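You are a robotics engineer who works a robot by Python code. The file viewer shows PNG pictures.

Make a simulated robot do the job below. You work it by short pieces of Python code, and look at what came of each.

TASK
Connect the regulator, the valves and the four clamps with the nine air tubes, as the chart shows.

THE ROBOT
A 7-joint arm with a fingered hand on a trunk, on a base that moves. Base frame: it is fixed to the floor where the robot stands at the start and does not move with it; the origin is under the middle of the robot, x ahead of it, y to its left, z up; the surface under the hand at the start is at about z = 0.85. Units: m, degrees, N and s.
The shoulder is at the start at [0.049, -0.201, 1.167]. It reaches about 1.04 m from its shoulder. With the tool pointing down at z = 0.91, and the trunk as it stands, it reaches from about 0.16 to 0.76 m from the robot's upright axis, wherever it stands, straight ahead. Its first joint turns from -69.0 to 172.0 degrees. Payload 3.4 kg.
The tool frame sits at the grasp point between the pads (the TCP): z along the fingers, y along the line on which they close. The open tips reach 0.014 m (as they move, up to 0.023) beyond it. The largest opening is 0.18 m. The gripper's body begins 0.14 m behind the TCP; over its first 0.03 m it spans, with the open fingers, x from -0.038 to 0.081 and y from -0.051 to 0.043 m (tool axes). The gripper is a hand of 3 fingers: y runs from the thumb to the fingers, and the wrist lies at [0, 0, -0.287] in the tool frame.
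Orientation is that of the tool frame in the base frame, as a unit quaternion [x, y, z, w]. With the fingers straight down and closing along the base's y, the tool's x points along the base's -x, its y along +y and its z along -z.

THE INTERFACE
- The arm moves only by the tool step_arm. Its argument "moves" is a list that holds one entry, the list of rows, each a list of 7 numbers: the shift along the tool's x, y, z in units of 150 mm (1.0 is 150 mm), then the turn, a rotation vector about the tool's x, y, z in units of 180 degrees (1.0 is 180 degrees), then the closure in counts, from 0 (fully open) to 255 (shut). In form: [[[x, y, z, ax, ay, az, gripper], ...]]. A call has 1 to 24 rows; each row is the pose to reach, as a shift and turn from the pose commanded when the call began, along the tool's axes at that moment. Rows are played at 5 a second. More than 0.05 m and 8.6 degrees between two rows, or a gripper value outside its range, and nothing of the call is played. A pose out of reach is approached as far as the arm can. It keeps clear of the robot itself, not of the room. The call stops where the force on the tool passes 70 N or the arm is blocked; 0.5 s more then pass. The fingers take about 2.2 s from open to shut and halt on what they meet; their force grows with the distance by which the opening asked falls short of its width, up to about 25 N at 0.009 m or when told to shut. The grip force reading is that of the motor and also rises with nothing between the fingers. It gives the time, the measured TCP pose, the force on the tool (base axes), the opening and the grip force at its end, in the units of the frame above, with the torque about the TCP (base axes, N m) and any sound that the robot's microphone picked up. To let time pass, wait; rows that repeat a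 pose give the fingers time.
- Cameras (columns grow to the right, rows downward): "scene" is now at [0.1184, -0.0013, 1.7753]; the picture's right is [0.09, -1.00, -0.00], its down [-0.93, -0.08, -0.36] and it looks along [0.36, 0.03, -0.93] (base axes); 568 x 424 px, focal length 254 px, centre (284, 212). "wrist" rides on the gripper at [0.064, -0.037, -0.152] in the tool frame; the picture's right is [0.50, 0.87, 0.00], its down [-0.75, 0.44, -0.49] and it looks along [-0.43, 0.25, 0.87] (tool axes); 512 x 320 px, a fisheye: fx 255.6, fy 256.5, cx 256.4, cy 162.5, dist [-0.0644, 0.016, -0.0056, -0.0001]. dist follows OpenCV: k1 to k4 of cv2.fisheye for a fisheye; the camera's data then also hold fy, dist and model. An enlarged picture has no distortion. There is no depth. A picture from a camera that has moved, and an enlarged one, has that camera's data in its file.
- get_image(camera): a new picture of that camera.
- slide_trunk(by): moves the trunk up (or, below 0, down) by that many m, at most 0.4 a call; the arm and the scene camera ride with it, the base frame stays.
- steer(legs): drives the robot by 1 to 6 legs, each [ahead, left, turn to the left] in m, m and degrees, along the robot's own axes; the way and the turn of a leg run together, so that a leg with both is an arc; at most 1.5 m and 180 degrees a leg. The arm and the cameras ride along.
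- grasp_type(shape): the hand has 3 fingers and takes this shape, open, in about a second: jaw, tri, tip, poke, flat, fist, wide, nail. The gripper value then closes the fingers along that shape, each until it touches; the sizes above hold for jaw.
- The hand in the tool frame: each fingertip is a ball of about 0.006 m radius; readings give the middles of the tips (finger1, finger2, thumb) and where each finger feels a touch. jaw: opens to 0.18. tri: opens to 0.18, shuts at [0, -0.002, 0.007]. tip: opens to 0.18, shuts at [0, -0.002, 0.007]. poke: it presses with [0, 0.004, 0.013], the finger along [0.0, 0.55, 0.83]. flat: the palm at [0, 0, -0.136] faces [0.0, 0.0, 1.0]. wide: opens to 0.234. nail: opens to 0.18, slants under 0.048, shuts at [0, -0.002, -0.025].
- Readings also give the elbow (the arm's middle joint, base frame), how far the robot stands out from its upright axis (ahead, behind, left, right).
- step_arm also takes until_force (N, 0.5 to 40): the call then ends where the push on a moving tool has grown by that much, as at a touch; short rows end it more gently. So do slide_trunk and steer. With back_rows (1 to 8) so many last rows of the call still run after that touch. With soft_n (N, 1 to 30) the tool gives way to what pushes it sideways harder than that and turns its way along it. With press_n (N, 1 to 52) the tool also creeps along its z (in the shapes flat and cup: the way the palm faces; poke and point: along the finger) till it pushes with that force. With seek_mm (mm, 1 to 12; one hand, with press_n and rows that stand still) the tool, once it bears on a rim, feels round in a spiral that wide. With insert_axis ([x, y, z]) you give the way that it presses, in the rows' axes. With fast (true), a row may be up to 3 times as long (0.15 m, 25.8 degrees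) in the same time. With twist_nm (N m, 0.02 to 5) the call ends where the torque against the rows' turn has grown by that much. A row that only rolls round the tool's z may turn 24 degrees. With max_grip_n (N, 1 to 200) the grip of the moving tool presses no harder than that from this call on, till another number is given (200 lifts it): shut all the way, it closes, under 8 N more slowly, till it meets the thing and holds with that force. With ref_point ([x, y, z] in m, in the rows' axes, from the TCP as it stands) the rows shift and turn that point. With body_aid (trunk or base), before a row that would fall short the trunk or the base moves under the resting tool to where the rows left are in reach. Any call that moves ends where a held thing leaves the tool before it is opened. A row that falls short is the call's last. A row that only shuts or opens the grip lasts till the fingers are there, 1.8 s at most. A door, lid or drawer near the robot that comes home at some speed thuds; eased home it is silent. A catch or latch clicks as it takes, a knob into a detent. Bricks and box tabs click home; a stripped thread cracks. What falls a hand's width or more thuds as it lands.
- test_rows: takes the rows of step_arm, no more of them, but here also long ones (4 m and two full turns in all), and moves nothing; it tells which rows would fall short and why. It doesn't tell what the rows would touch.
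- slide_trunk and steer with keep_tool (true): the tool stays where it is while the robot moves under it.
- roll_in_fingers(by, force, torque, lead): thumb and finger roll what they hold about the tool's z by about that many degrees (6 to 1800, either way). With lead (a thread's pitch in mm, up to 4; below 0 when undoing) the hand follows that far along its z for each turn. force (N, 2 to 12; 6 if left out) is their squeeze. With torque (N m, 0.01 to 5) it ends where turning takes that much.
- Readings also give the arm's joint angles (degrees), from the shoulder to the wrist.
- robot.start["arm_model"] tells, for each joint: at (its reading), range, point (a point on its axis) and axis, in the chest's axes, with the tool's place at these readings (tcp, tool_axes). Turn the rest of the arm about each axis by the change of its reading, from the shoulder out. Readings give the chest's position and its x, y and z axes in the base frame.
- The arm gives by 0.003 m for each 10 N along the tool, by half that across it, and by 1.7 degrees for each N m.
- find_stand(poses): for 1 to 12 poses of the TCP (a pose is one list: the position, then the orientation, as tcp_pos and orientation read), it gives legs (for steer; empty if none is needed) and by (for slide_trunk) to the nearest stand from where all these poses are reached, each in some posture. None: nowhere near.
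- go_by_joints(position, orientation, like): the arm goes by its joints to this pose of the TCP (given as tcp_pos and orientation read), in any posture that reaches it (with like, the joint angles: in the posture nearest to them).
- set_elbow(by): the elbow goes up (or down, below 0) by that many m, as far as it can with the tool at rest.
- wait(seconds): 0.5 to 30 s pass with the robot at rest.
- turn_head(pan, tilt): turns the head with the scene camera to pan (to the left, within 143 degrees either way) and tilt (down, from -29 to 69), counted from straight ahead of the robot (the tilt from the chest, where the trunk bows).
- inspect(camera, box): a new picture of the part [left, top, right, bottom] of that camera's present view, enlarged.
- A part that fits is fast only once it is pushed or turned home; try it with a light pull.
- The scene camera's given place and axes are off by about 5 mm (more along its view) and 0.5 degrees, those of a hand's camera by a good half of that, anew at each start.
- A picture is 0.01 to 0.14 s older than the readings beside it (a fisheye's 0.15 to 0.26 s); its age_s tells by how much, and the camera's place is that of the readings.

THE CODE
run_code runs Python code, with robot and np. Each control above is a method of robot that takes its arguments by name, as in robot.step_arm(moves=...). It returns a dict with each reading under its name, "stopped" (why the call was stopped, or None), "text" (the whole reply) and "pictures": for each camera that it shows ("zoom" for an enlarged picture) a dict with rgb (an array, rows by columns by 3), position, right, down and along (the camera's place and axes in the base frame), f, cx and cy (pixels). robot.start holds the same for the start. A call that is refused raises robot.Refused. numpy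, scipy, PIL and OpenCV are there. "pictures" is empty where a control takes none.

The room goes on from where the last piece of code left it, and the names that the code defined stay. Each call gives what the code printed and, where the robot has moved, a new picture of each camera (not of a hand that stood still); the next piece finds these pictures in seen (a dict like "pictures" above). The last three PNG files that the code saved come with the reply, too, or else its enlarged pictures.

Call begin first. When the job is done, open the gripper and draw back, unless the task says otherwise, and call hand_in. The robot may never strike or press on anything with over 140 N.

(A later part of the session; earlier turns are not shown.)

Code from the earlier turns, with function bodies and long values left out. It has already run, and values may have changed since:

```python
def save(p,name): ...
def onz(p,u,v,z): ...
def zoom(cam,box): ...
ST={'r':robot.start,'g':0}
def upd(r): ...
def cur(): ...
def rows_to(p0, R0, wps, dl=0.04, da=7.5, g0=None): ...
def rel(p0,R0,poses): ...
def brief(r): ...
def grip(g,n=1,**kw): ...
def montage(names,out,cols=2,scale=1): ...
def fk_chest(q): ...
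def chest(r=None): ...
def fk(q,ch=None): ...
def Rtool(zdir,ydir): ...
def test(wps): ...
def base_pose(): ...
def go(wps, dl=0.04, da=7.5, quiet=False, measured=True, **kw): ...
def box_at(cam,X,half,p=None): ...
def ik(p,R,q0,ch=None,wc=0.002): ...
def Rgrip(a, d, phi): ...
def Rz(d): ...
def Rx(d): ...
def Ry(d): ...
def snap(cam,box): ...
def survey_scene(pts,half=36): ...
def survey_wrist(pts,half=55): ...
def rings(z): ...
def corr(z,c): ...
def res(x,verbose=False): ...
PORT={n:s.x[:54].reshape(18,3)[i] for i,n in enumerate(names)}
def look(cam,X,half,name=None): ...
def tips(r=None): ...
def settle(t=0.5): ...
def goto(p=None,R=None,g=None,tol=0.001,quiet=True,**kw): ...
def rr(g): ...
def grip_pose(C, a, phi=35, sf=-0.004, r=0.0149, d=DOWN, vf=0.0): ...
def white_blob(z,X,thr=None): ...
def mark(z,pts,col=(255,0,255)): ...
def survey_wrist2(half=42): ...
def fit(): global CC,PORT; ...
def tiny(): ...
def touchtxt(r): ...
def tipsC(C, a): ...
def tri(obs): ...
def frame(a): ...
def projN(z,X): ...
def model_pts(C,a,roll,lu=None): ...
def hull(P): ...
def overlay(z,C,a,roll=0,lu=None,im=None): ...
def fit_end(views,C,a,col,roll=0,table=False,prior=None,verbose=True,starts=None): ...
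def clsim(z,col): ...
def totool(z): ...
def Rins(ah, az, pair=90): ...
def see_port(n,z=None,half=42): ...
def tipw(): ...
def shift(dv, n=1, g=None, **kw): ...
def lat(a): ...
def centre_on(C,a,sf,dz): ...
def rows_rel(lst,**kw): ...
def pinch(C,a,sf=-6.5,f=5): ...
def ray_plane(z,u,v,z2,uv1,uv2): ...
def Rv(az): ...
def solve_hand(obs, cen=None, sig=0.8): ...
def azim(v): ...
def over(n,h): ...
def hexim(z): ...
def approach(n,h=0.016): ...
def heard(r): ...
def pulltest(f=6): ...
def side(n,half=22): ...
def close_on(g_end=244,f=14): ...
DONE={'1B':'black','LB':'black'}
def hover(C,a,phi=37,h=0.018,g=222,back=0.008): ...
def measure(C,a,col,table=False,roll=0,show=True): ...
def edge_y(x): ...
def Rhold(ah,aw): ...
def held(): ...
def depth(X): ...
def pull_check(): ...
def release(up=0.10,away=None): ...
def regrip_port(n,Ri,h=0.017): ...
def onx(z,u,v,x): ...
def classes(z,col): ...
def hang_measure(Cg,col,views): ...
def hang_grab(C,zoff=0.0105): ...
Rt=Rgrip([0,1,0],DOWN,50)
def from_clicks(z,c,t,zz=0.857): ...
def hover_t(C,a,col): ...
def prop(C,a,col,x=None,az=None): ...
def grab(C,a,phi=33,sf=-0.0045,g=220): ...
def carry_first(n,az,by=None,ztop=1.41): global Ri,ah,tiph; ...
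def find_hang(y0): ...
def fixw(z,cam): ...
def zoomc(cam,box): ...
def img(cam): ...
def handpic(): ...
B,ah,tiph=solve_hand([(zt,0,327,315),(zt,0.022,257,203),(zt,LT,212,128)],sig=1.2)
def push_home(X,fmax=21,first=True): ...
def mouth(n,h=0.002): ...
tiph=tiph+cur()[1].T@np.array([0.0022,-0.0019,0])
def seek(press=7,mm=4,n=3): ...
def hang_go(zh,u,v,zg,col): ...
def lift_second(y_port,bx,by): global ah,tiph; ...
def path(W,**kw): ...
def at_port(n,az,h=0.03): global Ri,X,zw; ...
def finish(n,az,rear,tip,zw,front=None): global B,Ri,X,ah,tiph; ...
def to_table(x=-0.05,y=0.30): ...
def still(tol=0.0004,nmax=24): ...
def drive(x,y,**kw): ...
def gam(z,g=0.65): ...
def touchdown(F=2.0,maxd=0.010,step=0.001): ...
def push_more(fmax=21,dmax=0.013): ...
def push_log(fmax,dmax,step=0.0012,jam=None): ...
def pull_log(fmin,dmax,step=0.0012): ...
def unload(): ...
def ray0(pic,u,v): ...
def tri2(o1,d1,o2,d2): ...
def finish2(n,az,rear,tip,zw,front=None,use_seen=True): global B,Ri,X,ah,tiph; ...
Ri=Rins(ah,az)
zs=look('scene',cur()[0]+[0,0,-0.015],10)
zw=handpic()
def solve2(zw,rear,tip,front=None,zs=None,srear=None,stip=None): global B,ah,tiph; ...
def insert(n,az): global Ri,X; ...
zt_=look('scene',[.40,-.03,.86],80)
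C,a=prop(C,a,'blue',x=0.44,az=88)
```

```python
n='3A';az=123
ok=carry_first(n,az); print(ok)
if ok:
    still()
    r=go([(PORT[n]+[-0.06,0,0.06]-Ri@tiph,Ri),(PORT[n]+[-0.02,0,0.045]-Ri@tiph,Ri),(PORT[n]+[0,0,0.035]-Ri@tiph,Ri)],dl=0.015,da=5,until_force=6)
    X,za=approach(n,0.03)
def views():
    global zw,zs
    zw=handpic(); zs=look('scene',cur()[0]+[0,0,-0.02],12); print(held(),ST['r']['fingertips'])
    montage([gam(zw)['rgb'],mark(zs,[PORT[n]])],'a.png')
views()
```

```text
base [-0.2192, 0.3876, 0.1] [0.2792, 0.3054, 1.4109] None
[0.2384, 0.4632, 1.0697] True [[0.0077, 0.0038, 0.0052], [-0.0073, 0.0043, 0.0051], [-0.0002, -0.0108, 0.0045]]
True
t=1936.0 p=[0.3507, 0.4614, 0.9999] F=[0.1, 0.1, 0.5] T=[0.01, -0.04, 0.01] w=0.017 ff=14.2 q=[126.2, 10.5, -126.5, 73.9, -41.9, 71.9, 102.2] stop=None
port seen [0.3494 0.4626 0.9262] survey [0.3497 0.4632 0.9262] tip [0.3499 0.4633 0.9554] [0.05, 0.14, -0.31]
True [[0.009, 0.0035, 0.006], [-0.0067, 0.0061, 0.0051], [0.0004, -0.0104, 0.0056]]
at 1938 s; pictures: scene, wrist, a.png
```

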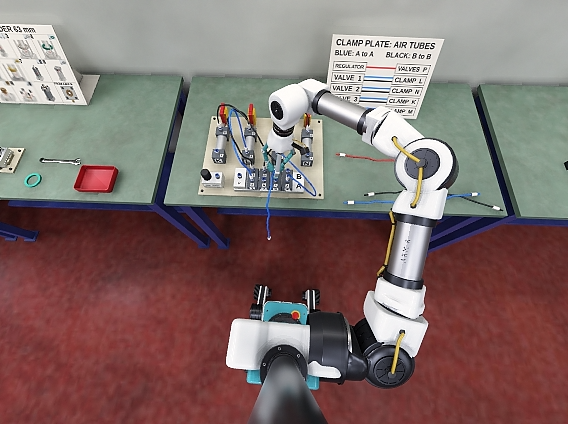

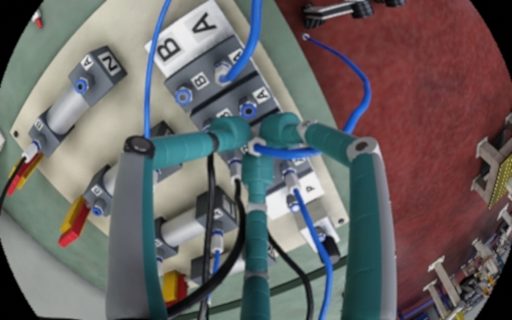

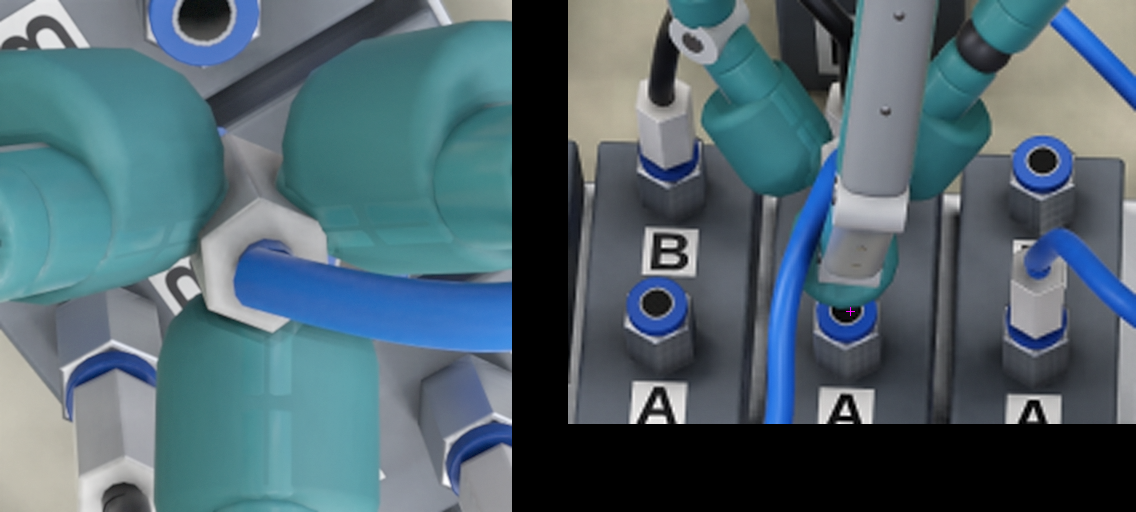

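```python
solve2(zw,(266,264),(221,153),(238,196))
print(insert('3A',123))
```

```text
rear [ 0.0017 -0.     -0.0018] axis [-0.1573 -0.0699  0.9851] phi 9.9 tip [-0.0044 -0.0027  0.0364] res [ 0.1 -0.1 -0.   0.   0.2 -0.   0.5  0.3  0.1 -0.2]
port seen None survey [0.3497 0.4632 0.9262] tip [0.3504 0.4624 0.9471] [-0.1, 0.07, -0.19]
tip-port [1.  1.5 3.7]
0.3:-0.1 3.2:-0.2 5.3:-0.5 5.5:2.1 6.1:4.3 5.3:6.1 JAM [-0.58, 0.68, 6.08] [0.3523, 0.4654, 0.9613] [[0.0086, 0.0049, 0.0056], [-0.0086, 0.0059, 0.0045], [0.0003, -0.0088, 0.0053]]
False
at 1952 s; pictures: scene, wrist, a.png
```

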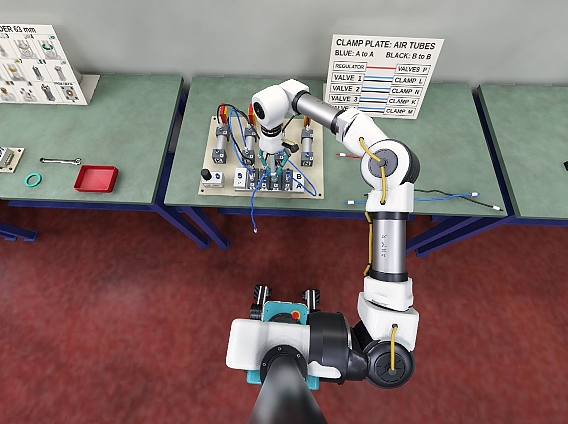

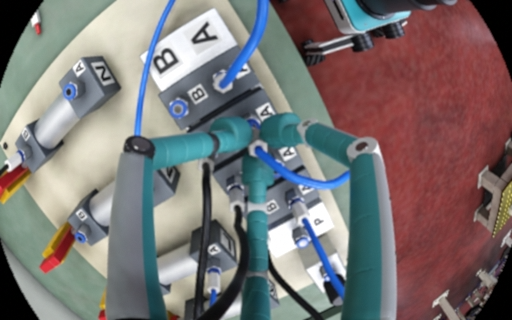

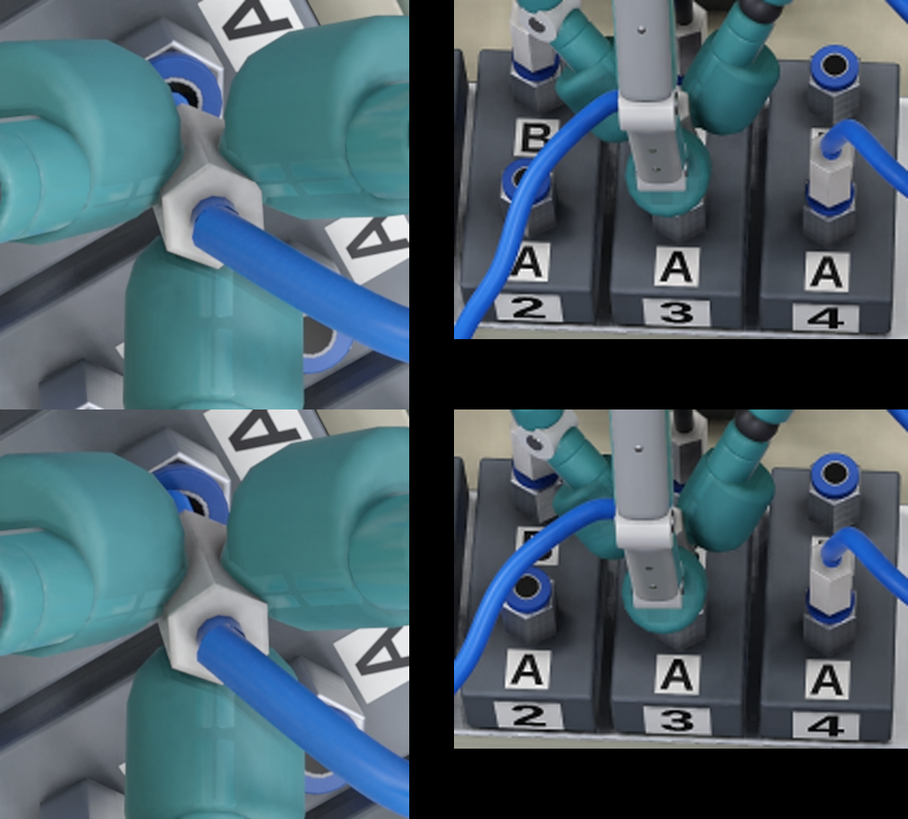

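```python
def rimpic():
    global zr
    zr=look('wrist',X,22); save(gam(zr),'a.png'); return zr
rimpic(); print(ST['r']['mean force'])
```

```text
[-0.58, 0.68, 6.08]
at 1952 s; pictures: a.png
```

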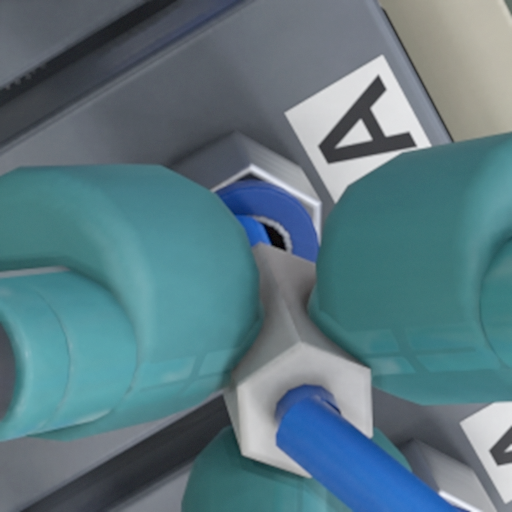

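```python
def nudge(tip,hole):
    d=onz(zr,*hole,X[2])-onz(zr,*tip,X[2]); p0=cur()[0]; print('need',(d*1e3).round(1))
    for i in range(6):
        r=shift([0,0,0.0015],1); r=settle(0.5)
        if r['mean force'][2]<0.8: break
    for k in range(3):
        e=p0+d-cur()[0]; e[2]=0
        if np.linalg.norm(e)<0.0006: break
        shift(e*(1 if k==0 else 0.7),2); settle(0.6)
    print('moved',((cur()[0]-p0)*1e3).round(1)); h0=cur()[0][2]-p0[2]
    s=push_log(16,h0+0.024,step=0.0016,jam=(4.6,h0+0.0035)); rimpic(); return s
print(nudge((241,240),(259,246)))
```

```text
need [-1.4  1.5  0. ]
moved [-1.8  1.2 -0.6]
0.3:-0.1 2.1:1.4 3.1:2.7 4.0:4.1 4.2:7.5 4.8:8.9 4.5:10.8 4.9:13.0 7.7:12.3 9.0:12.6 9.2:15.1 10.2:17.2 [-0.09, -2.18, 17.2] [0.3515, 0.4666, 0.9505] [[0.0099, 0.004, 0.0054], [-0.006, 0.0057, 0.0047], [0.0, -0.0087, 0.0049]]
False
at 1971 s; pictures: scene, wrist, a.png
```

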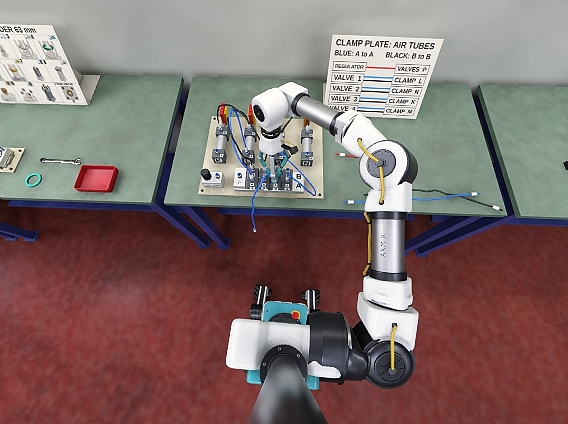

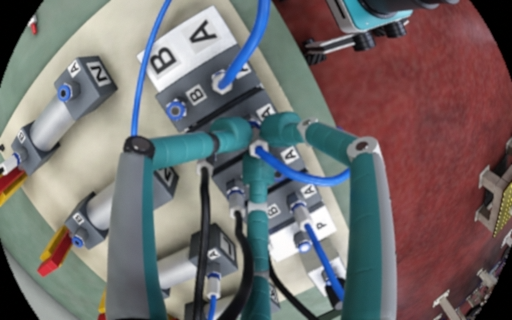

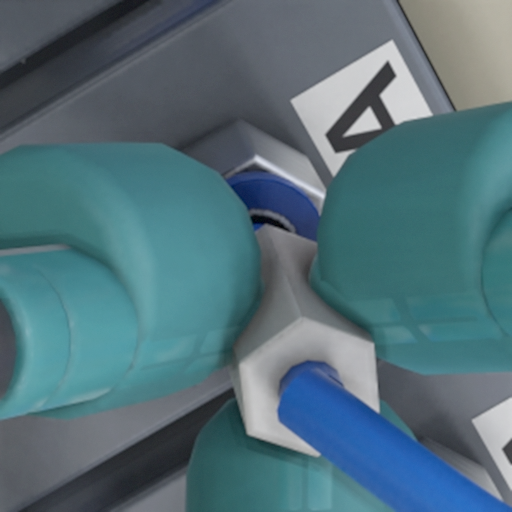

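```python
unload(); r=settle(0.6); print(r['mean force'],r['torque'],r['tcp_pos'])
zr=look('wrist',X+[0,0,.012],24)
montage([mark(gam(zr),[X,X+[0,0,.01],X+[0,0,.02],X+[0,0,.03]]),mark(look('scene',X+[0,0,.015],10),[X,X+[0,0,.03]])],'a.png')
```

```text
unloaded [0.7, -2.2, 4.3]
[0.68, -1.24, 4.29] [-0.01, -0.03, 0.02] [0.351, 0.4663, 0.9523]
at 1976 s; pictures: scene, wrist, a.png
```

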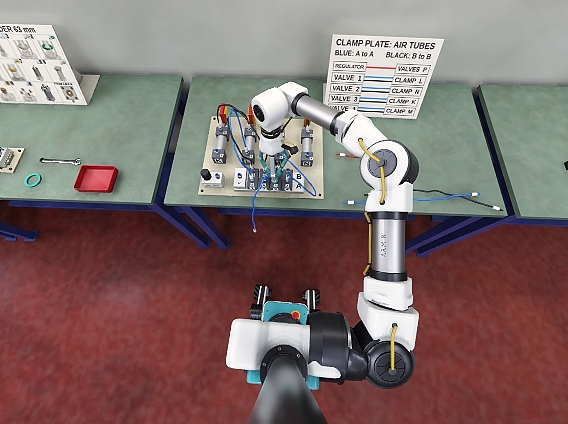

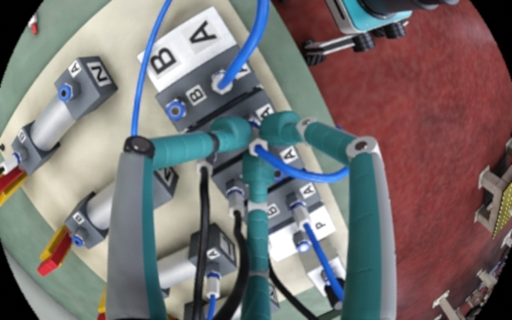

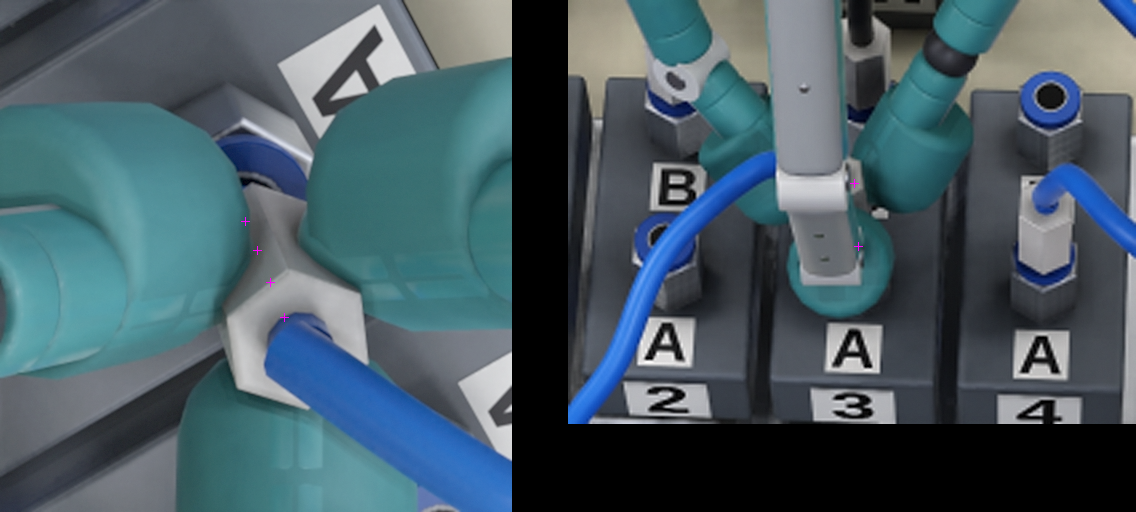

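```python
p0=cur()[0]; d=np.array([-0.0011,-0.0032,0])
for k in range(3):
    e=p0+d-cur()[0]; e[2]=0
    if np.linalg.norm(e)<0.0007: break
    shift(e*(1 if k==0 else 0.7),2); r=settle(0.6); print(((cur()[0]-p0)*1e3).round(1),r['mean force'])
s=push_log(16,0.016,step=0.0016)
zr=look('wrist',X+[0,0,.012],24)
montage([mark(gam(zr),[X,X+[0,0,.0235]]),mark(look('scene',X+[0,0,.015],10),[X,X+[0,0,.0235]])],'a.png')
```

```text
[-0.9 -0.7  0.7] [0.96, 1.8, 4.44]
[-1.  -2.5 -0.8] [0.02, 2.58, 3.7]
[-0.6 -2.1  0.5] [0.79, 3.36, 2.37]
0.3:4.9 1.6:6.3 2.1:7.9 2.8:10.1 2.9:11.4 5.7:10.8 6.6:9.8['heard: snap'] 8.5:10.6 7.9:13.6 9.3:16.1 [1.14, 3.09, 16.08] [0.3501, 0.4631, 0.9435] [[0.0099, 0.004, 0.0054], [-0.0057, 0.007, 0.0049], [0.0, -0.0083, 0.0048]]
at 1989 s; pictures: scene, wrist, a.png
```

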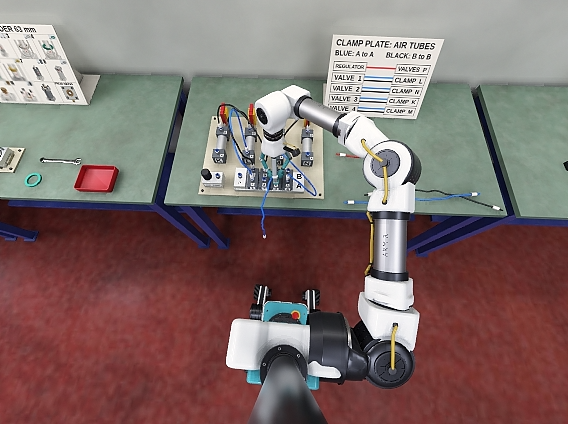

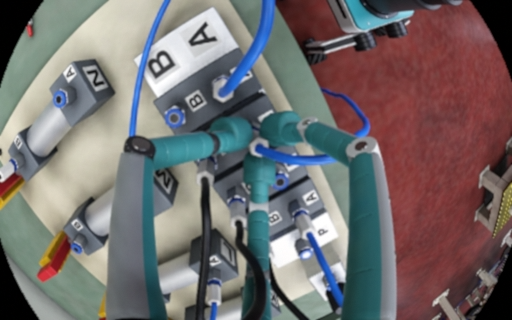

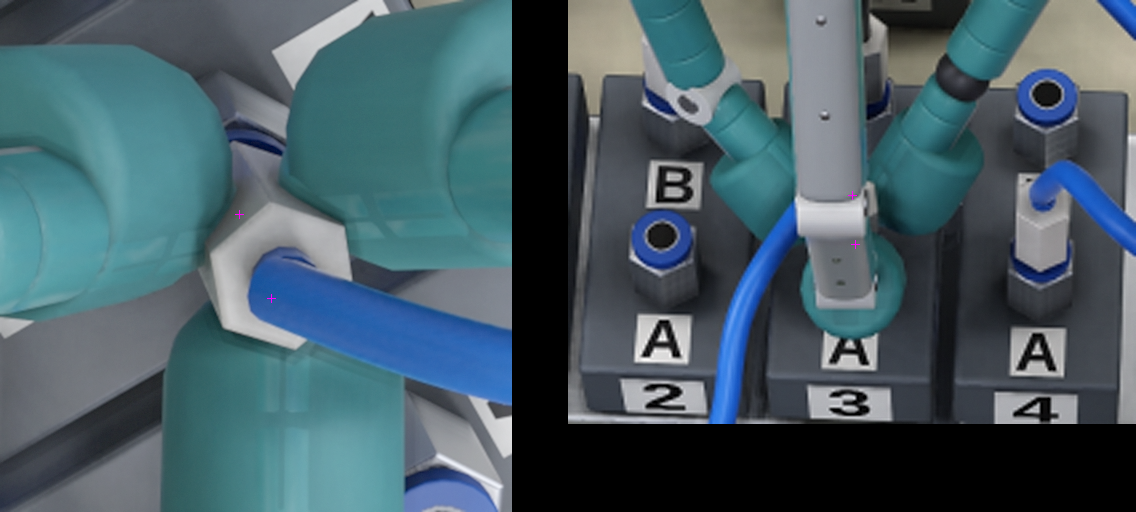

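```python
r=shift([0.0003,0.001,0],1); push_log(18.5,0.003,step=0.0012)
DONE['3A']='blue'
unload(); r=grip(212,2); r=settle(0.5); z1=look('wrist',X+[0,0,.012],24); save(gam(z1),'a.png')
release(0.10,[-0.03,-0.01,0])
zh=find_hang(0.463)
```

```text
0.1:16.8 0.0:17.9 0.4:20.4 [1.06, 1.75, 20.38] [0.35, 0.4646, 0.943] [[0.0099, 0.004, 0.0054], [-0.0057, 0.007, 0.0049], [0.0, -0.0083, 0.0048]]
unloaded [2.1, 3.5, 3.5]
released [0.3191, 0.4531, 1.0423] [-0.3, 0.2, 0.5] None
at 2015 s; pictures: scene, wrist, a.png, b.png
```

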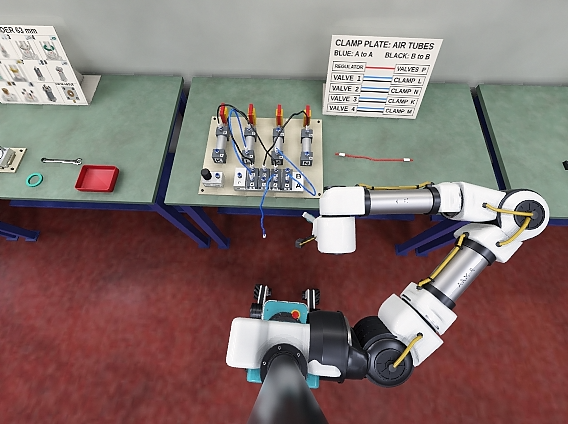

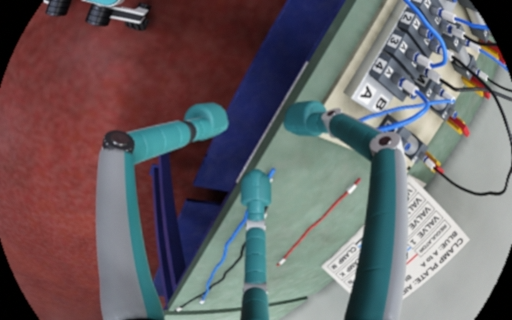

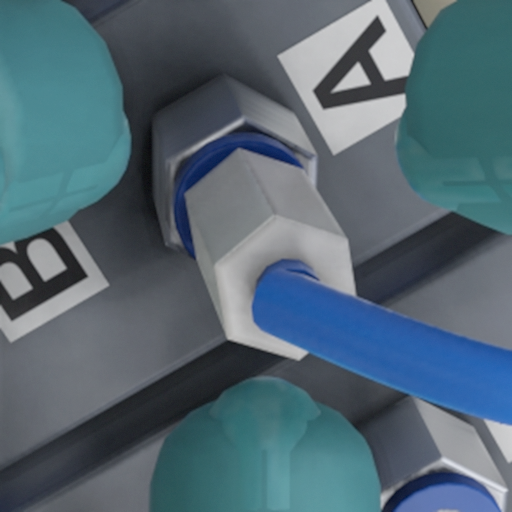

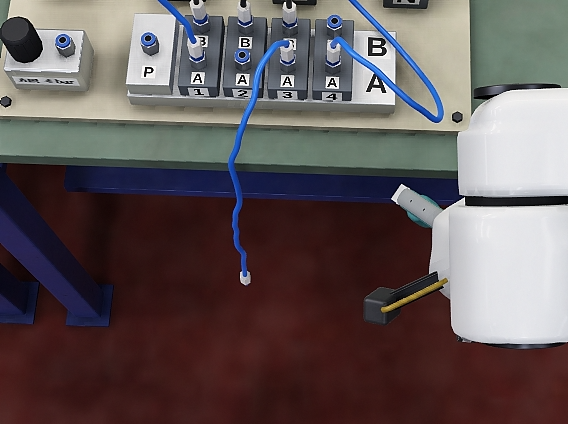

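```python
C=hang_go(zh,245,278,0.57,'blue'); print(C)
```

```text
guess [0.2183 0.5176 0.57  ]
base [-0.3006, 0.4366, 0.0] [0.0725, 0.3314, 0.9997] None
elbow [0.1029, 0.2243, 1.0366]
tri [0.2145 0.5158 0.5801] [0.1 0.1]
fit [0.2164 0.5156 0.5795] [-0.006   0.0103 -0.9999] roll 26.4 score 261.4
[0.2164 0.5156 0.5795]
at 2036 s; pictures: scene, wrist, b.png
```

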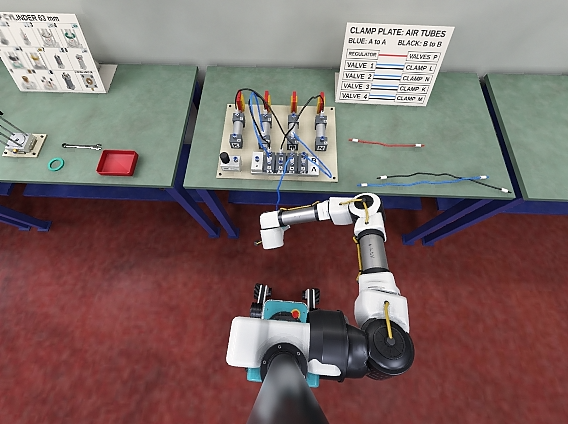

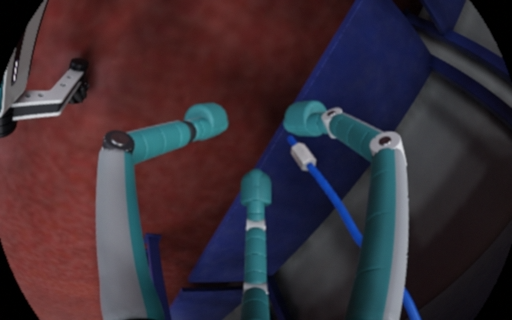

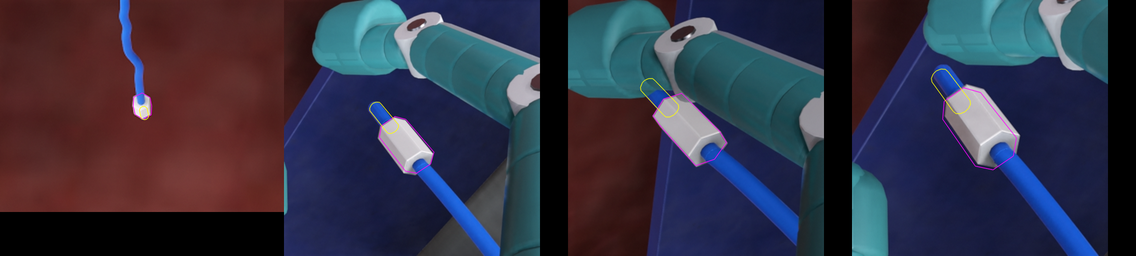

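```python
hang_grab(C,zoff=0.0095)
```

```text
226 0.0194 0.0 [[0.0143, 0.0084, 0.0072], [-0.014, 0.0082, 0.0064], [-0.0005, -0.0158, 0.0073]] []
234 0.0139 0.1 [[0.0117, 0.007, 0.0061], [-0.0118, 0.0068, 0.0067], [0.0003, -0.0135, 0.0082]] []
239 0.0114 0.5 [[0.0105, 0.0052, 0.0076], [-0.009, 0.0056, 0.0063], [0.0002, -0.0111, 0.0075]] ['touch: [[0.0063, 0.0032, 0.0063], [-0.005, 0.0046, 0.0063], [0.0002, -0.0063, 0.008]]']
0.0113 10.0 [[0.0083, 0.0051, 0.0066], [-0.0079, 0.0045, 0.0064], [0.0009, -0.0088, 0.0065]] ['touch: [[0.006, 0.0041, 0.0054], [-0.0047, 0.0031, 0.0058], [-0.0013, -0.0046, 0.0068]]']
at 2047 s; pictures: scene, wrist, a.png
```

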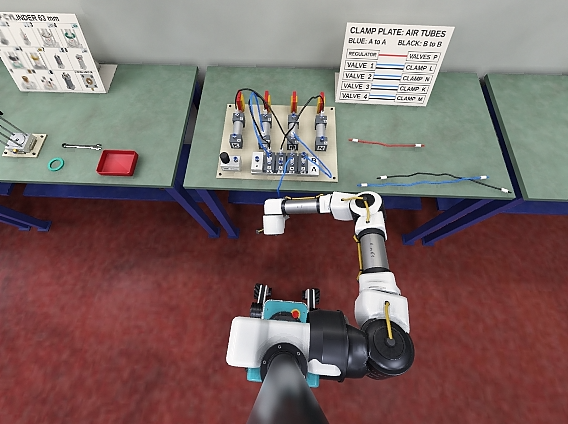

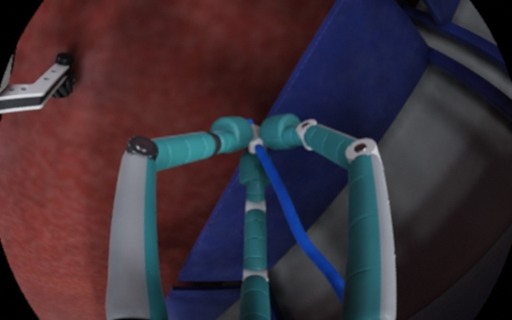

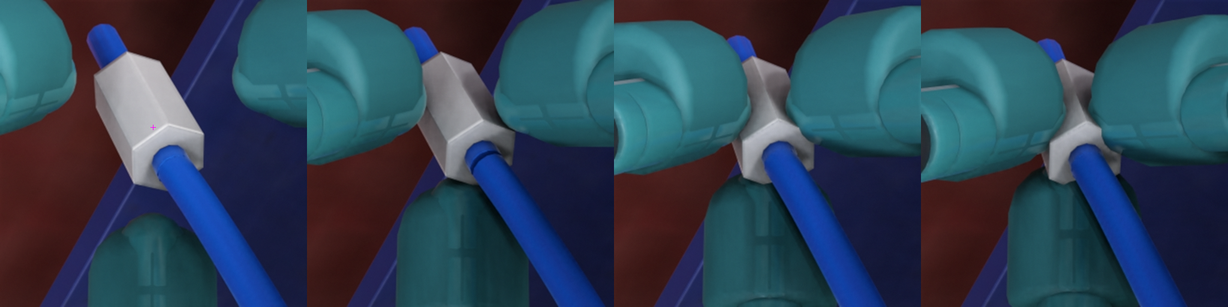

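```python
r=lift_second(0.463,0,0); print(r['tcp_pos'],held())
r=grip(246,2,max_grip_n=15)
print(path([([.17,.51,1.16],Rins(ah,-10)),([.17,.51,1.22],Rins(ah,-20))]))
r=drive(-0.18,0.60); print(held(),r['mean force'])
print(path([([.31,.72,1.20],Rins(ah,-60)),([.36,.76,1.15],Rins(ah,-80))],until_force=6))
r=drive(-0.12,0.60); print(held(),r['mean force'])
save(look('scene',[.42,.62,1.03],70),'b.png')
```

```text
[0.1712, 0.5167, 1.0797] True
True
base [-0.1836, 0.5963, 0.4] [0.2907, 0.6653, 1.219] None
True [-0.19, -0.2, -0.17]
True
base [-0.1188, 0.6023, 0.4] [0.4246, 0.7631, 1.1493] None
True [0.13, -0.36, 0.01]
at 2073 s; pictures: scene, wrist, b.png
```

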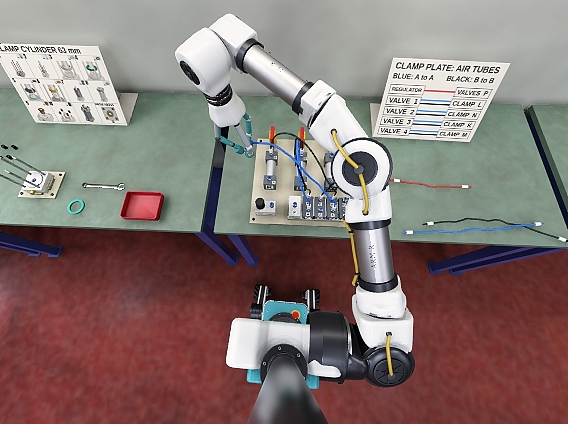

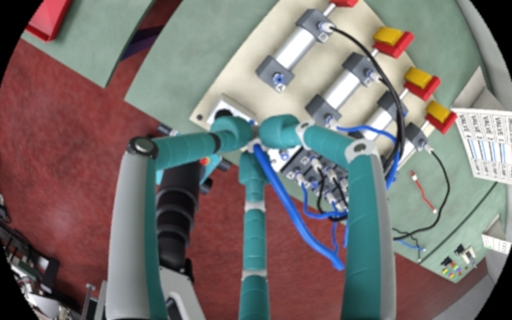

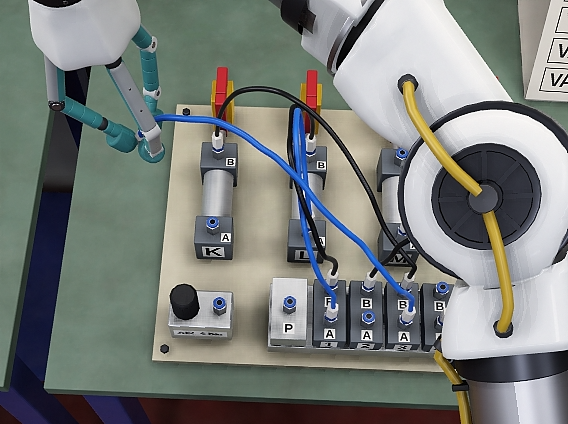

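```python
n='KA';az=-85;Ri=Rins(ah,az)
print(path([(PORT[n]+[-0.005,0.03,0.11]-Ri@tiph,Ri),(PORT[n]+[0,0,0.05]-Ri@tiph,Ri)],until_force=6))
still(); X,za=approach(n,0.03); views()
```

```text
True
port seen [0.4558 0.7092 0.9283] survey [0.4566 0.7095 0.9283] tip [0.4563 0.7093 0.9574] [0.01, 0.28, -0.37]
True [[0.0087, 0.0048, 0.0062], [-0.0079, 0.0035, 0.006], [-0.0002, -0.0096, 0.0067]]
at 2084 s; pictures: scene, wrist, a.png
```

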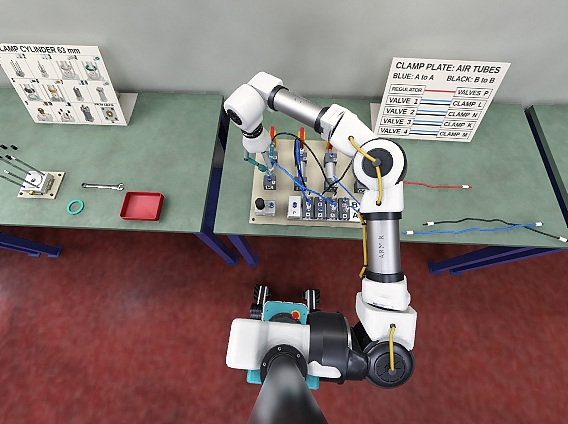

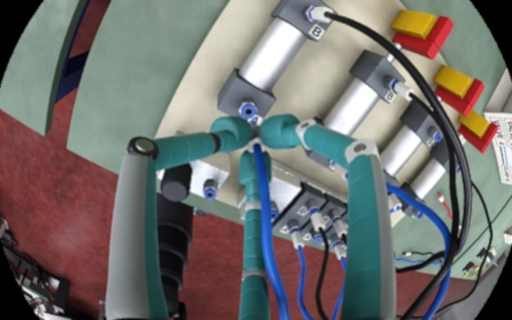

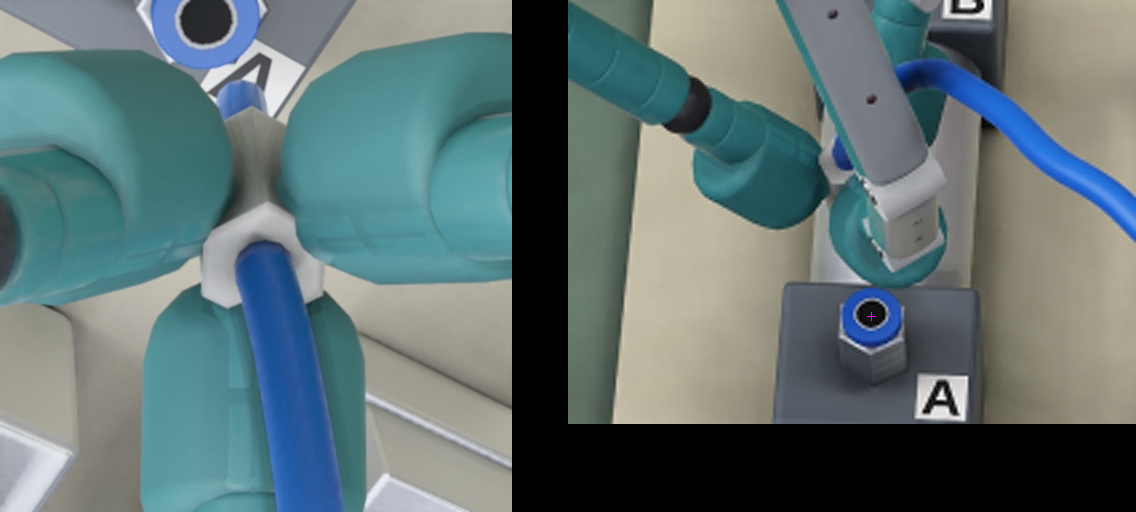

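```python
def push_cl(fmax=17,jamF=4.6):
    L=[];snap=False;dep0=None
    for i in range(45):
        e=X-tipw(); dep=e[2]; F=np.array(ST['r'].get('mean force') or ST['r']['force'])
        lat=np.zeros(2)
        if dep<0.001 and F[2]<1.5: lat=np.clip(e[:2]*0.6,-0.001,0.001)
        elif dep>0.004 and np.linalg.norm(F[:2])>1.3: lat=np.clip(F[:2]*0.00025,-0.0007,0.0007)
        r=shift([lat[0],lat[1],-0.0016 if dep>0 or dep<-0.004 else -0.0012],1); h=heard(r); r=settle(0.5); h+=heard(r)
        e=X-tipw(); dep=e[2]; F=r['mean force']; snap|=any('snap' in s for s in h)
        L.append(f"{dep*1e3:.1f}"+(f"({-e[0]*1e3:.1f},{-e[1]*1e3:.1f})" if dep<0.004 else '')+f":{F[2]:.1f}"+(str(h) if h else ''))
        if not snap and F[2]>jamF and dep<0.005: L.append('JAM'); break
        if not snap and F[2]>14.5: L.append('BIND'); break
        if F[2]>fmax or dep>0.025 or r['gripper_width']<0.007: break
    print(' '.join(L),F,r['tcp_pos'],r['fingertips']); return snap
def insert(n,az):
    global Ri,X
    Ri=Rins(ah,az)
    X,za=approach(n,0.02)
    if np.linalg.norm(X-PORT[n])>0.004: X=PORT[n]
    X=(X+PORT[n])/2
    r=shift(X+[0,0,0.007]-tipw(),3); r=settle(0.6)
    z1=handpic()
    s=push_cl()
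    global zr; zr=look('wrist',X,22)
    montage([gam(zr)['rgb'],gam(z1)['rgb']],'a.png')
    return s
solve2(zw,(263,263),(240,102),(249,163))
print(insert('KA',-85))
```

```text
rear [0.0004 0.0003 0.0011] axis [ 0.0216 -0.0949  0.9953] phi 5.6 tip [ 0.0012 -0.0034  0.0396] res [-0.1 -0.1  0.  -0.2 -0.1  0.4 -0.4 -0.3 -0.   0.4]
port seen [0.4563 0.7099 0.9283] survey [0.4566 0.7095 0.9283] tip [0.4574 0.7105 0.9465] [-0.09, 0.17, -0.24]
-6.4(1.0,-0.3):-0.0 -5.5(-2.3,0.5):0.0 -4.4(-0.1,-0.1):0.1 -2.7(1.3,-0.0):-0.5 -0.8(-0.3,-0.0):-0.1 -1.3(0.9,-0.3):-0.3 1.5(-0.5,-1.2):-0.4 3.6(-0.5,-1.5):2.0 5.0:2.7 4.8:3.2 7.7:3.3 8.1:3.9 7.9:5.4 10.0:7.1 11.9:10.6 13.8:7.5['heard: snap'] 16.5:8.0 16.2:9.1 16.7:12.1 17.2:14.1 17.5:15.9 18.3:18.4 [0.91, -0.57, 18.43] [0.4554, 0.7114, 0.9498] [[0.0072, 0.0058, 0.0064], [-0.0081, 0.0052, 0.0058], [-0.0003, -0.0063, 0.0049]]
True
at 2114 s; pictures: scene, wrist, a.png
```

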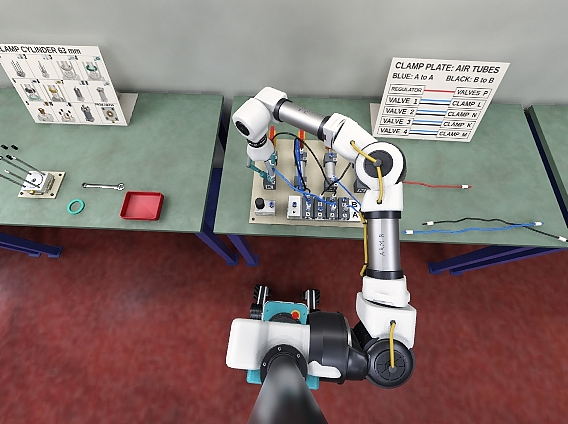

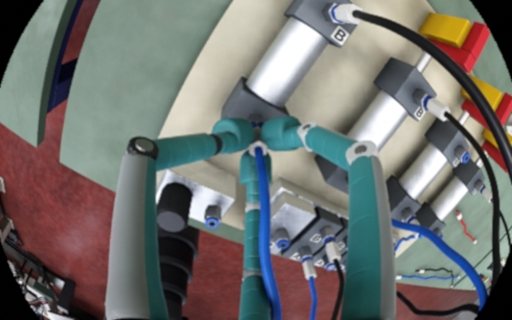

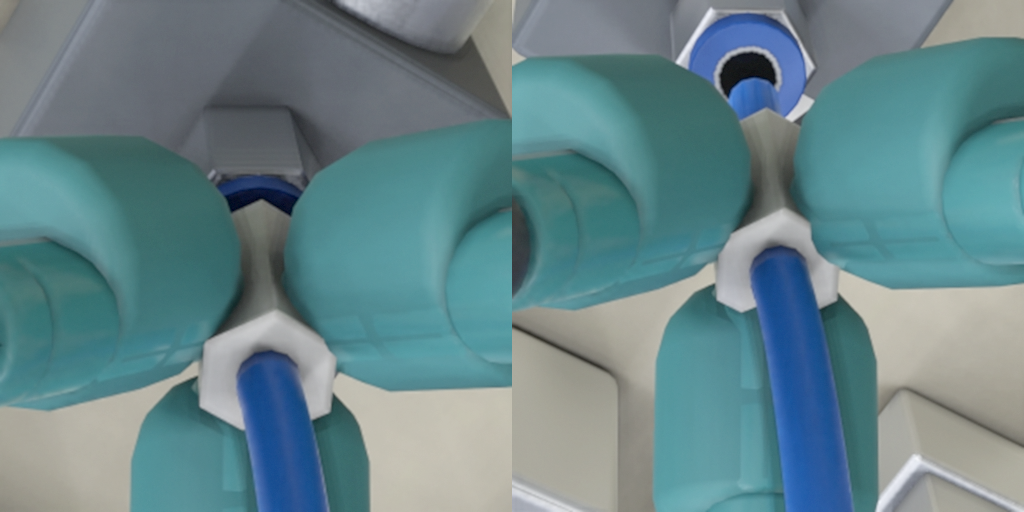

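```python
DONE['KA']='blue'
def letgo(n):
    unload(); r=grip(212,2); r=settle(0.5)
    z1=look('wrist',PORT[n]+[0,0,.012],24); return mark(gam(z1),[])
zk=letgo('KA')
p,R=cur()
r=go([(p+[0,0,0.03],R,205),(p+[0,0.025,0.08],R),(p+[-0.02,0.06,0.17],R)],dl=0.012,until_force=6)
W=[(np.array([.40,.76,1.24]),Rt,222),(np.array([.38,.72,1.33]),Rt,222)]
print(test(W)[:100]); r=go(W,dl=0.025,until_force=8)
zb=look('scene',[.45,.56,1.0],70)
zt_=to_table(-0.05,0.26); zt_=look('scene',[.40,-.03,.86],80)
montage([zk,zb['rgb']],'a.png'); save(zt_,'b.png')
```

```text
unloaded [1.5, 1.1, 3.9]
t=2127.8 p=[0.437, 0.7692, 1.1215] F=[0.4, -0.2, -0.6] T=[-0.04, -0.01, 0.01] w=0.035 ff=0.1 q=[126.1, -8.9, -108.3, 47.4, -55.5, 100.0, -41.9] stop=None
every row is in reach
fingertips at the last pose, as now bent (base frame): [[0.399, 0.717, 1.317],
t=2137.7 p=[0.38, 0.7215, 1.3278] F=[1.0, 0.3, -0.5] T=[-0.02, 0.02, 0.01] w=0.0237 ff=0.2 q=[128.6, 25.9, -87.3, 75.7, -42.3, 79.2, -31.3] stop=None
base [-0.0512, 0.2608, -0.2] [0.4464, 0.3748, 1.3019] None
at 2149 s; pictures: scene, wrist, a.png, b.png
```

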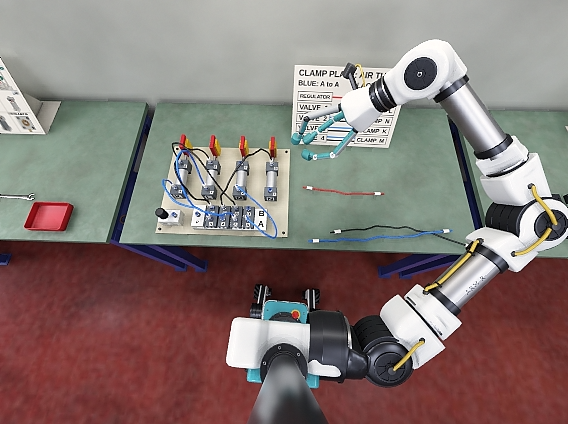

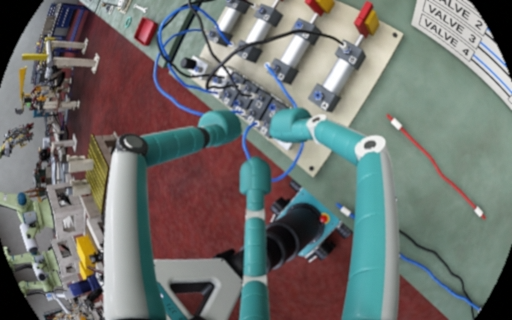

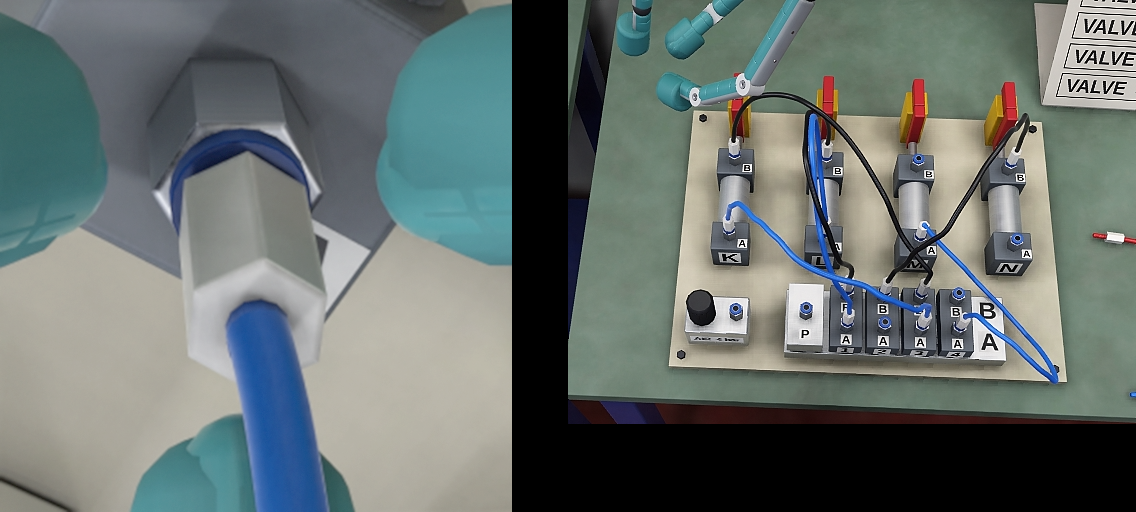

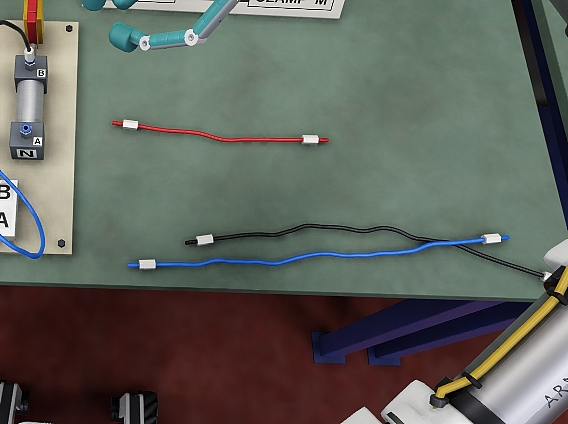

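```python
C,a=from_clicks(zt_,(205,240),(186,243)); print(C,a)
C,a=hover_t(C,a,'black')
```

```text
[0.3508 0.0832 0.857 ] [-0.2373  0.9714  0.    ]
fit [0.3507 0.0835 0.857 ] [-0.2313  0.9729  0.    ] roll 0 score 280.9
tips [[-13.2, -19.4, 16.3], [-13.2, 13.2, 15.8], [3.4, -3.4, 36.8]]
at 2157 s; pictures: scene, wrist, a.png
```

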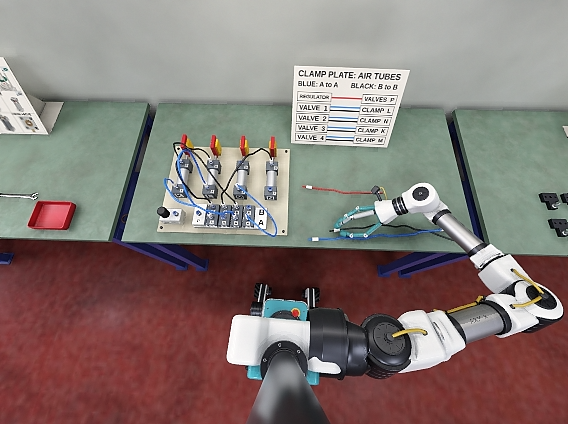

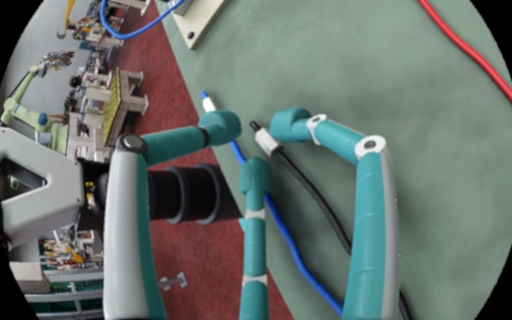

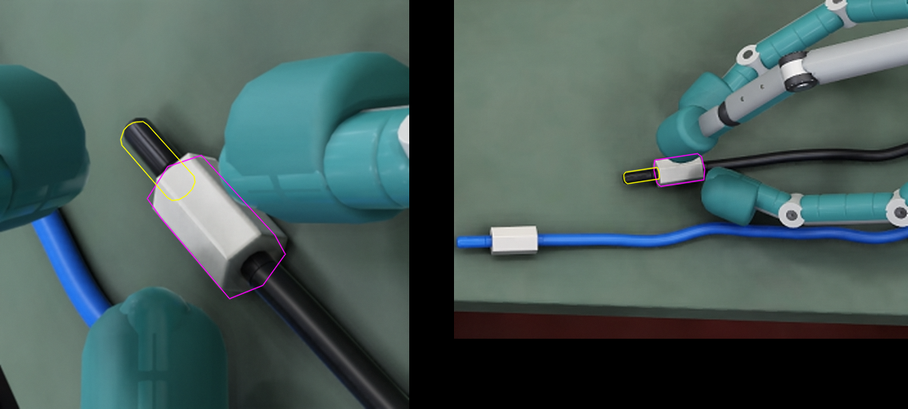

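```python
C,a=prop(C,a,'black',x=0.44,az=86); print(C,a)
save(look('scene',[.40,.0,.86],80),'b.png')
```

```text
above [[-5.2, -16.3, 6.5], [-5.2, 16.3, 6.0], [11.5, -0.3, 27.0]]
down [[-4.4, -13.7, 0.4], [-5.7, 16.9, -0.6], [11.1, 1.1, 19.5]] [0.3, -0.5, 4.2] True
shut [[-4.5, -11.9, 0.7], [-2.8, 10.4, 0.1], [3.7, -1.4, 9.7]] 0.0095 [0.6, -1.6, 4.6] ['touch: [[0.0071, 0.0047, 0.0065], [-0.0067, 0.0036, 0.0084], [-0.0002, -0.0046, 0.0089]]']
carried 0.0073 None [1.0, 0.2, -0.4]
fit [0.4379 0.2569 0.8636] [0.1256 0.9918 0.0218] roll 53.9 score 319.6
tips [[-8.6, -16.0, 11.2], [-11.1, 15.9, 11.8], [7.3, 0.4, 33.0]]
[0.4379 0.2569 0.8636] [0.1256 0.9918 0.0218]
at 2168 s; pictures: scene, wrist, a.png, b.png
```

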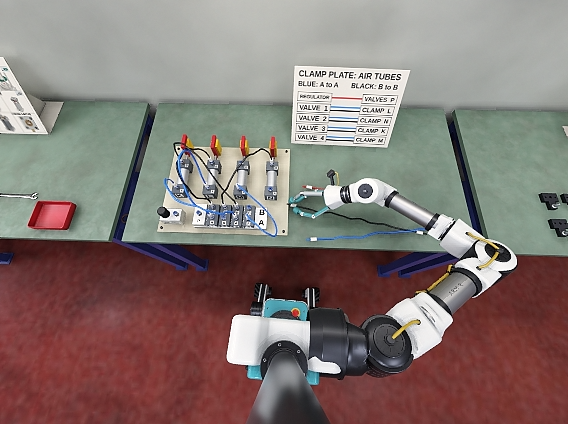

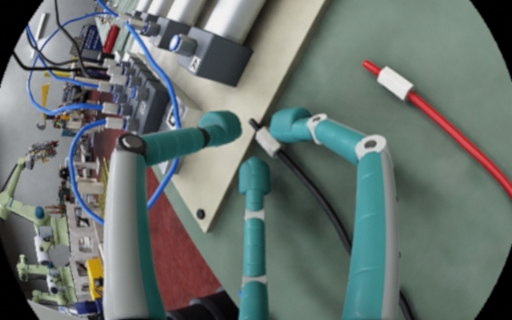

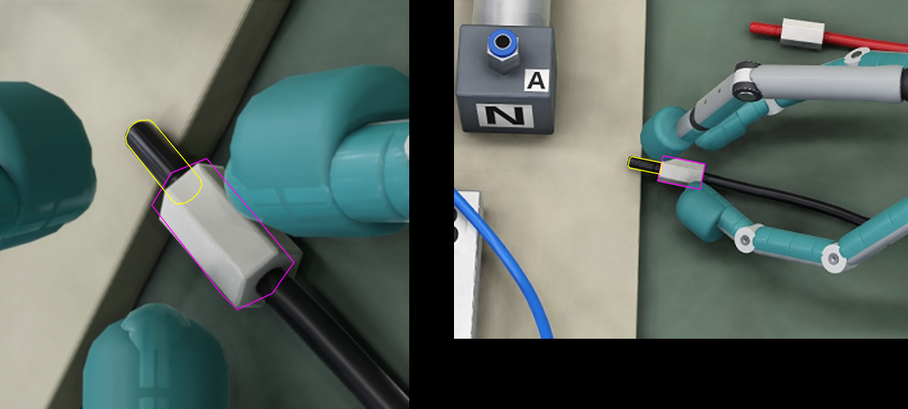

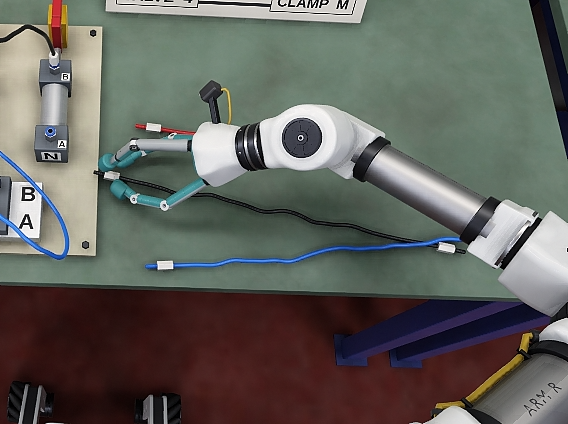

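```python
print(grab(C,a))
```

```text
at [[-5.0, -17.8, -5.4], [-4.1, 14.6, -5.5], [9.5, -1.8, 17.0]] [0.6, 0.7, 2.4] True
236 0.0126 0.1 [[0.0117, 0.0062, 0.007], [-0.011, 0.006, 0.0071], [0.0005, -0.0142, 0.0077]] [0.6, 0.2, 2.1]
241 0.011 3.3 [[0.01, 0.0052, 0.0073], [-0.0101, 0.0056, 0.0077], [0.0008, -0.0096, 0.0074]] [-0.9, 0.3, 0.8]
held 0.0115 13.9 [[0.0074, 0.0043, 0.0053], [-0.0087, 0.0055, 0.0056], [0.0004, -0.0084, 0.0068]] ['touch: [[0.0052, 0.0032, 0.0059], [-0.0064, 0.0028, 0.0057], [-0.0002, -0.0058, 0.0054]]']
True
at 2179 s; pictures: scene, wrist, a.png
```

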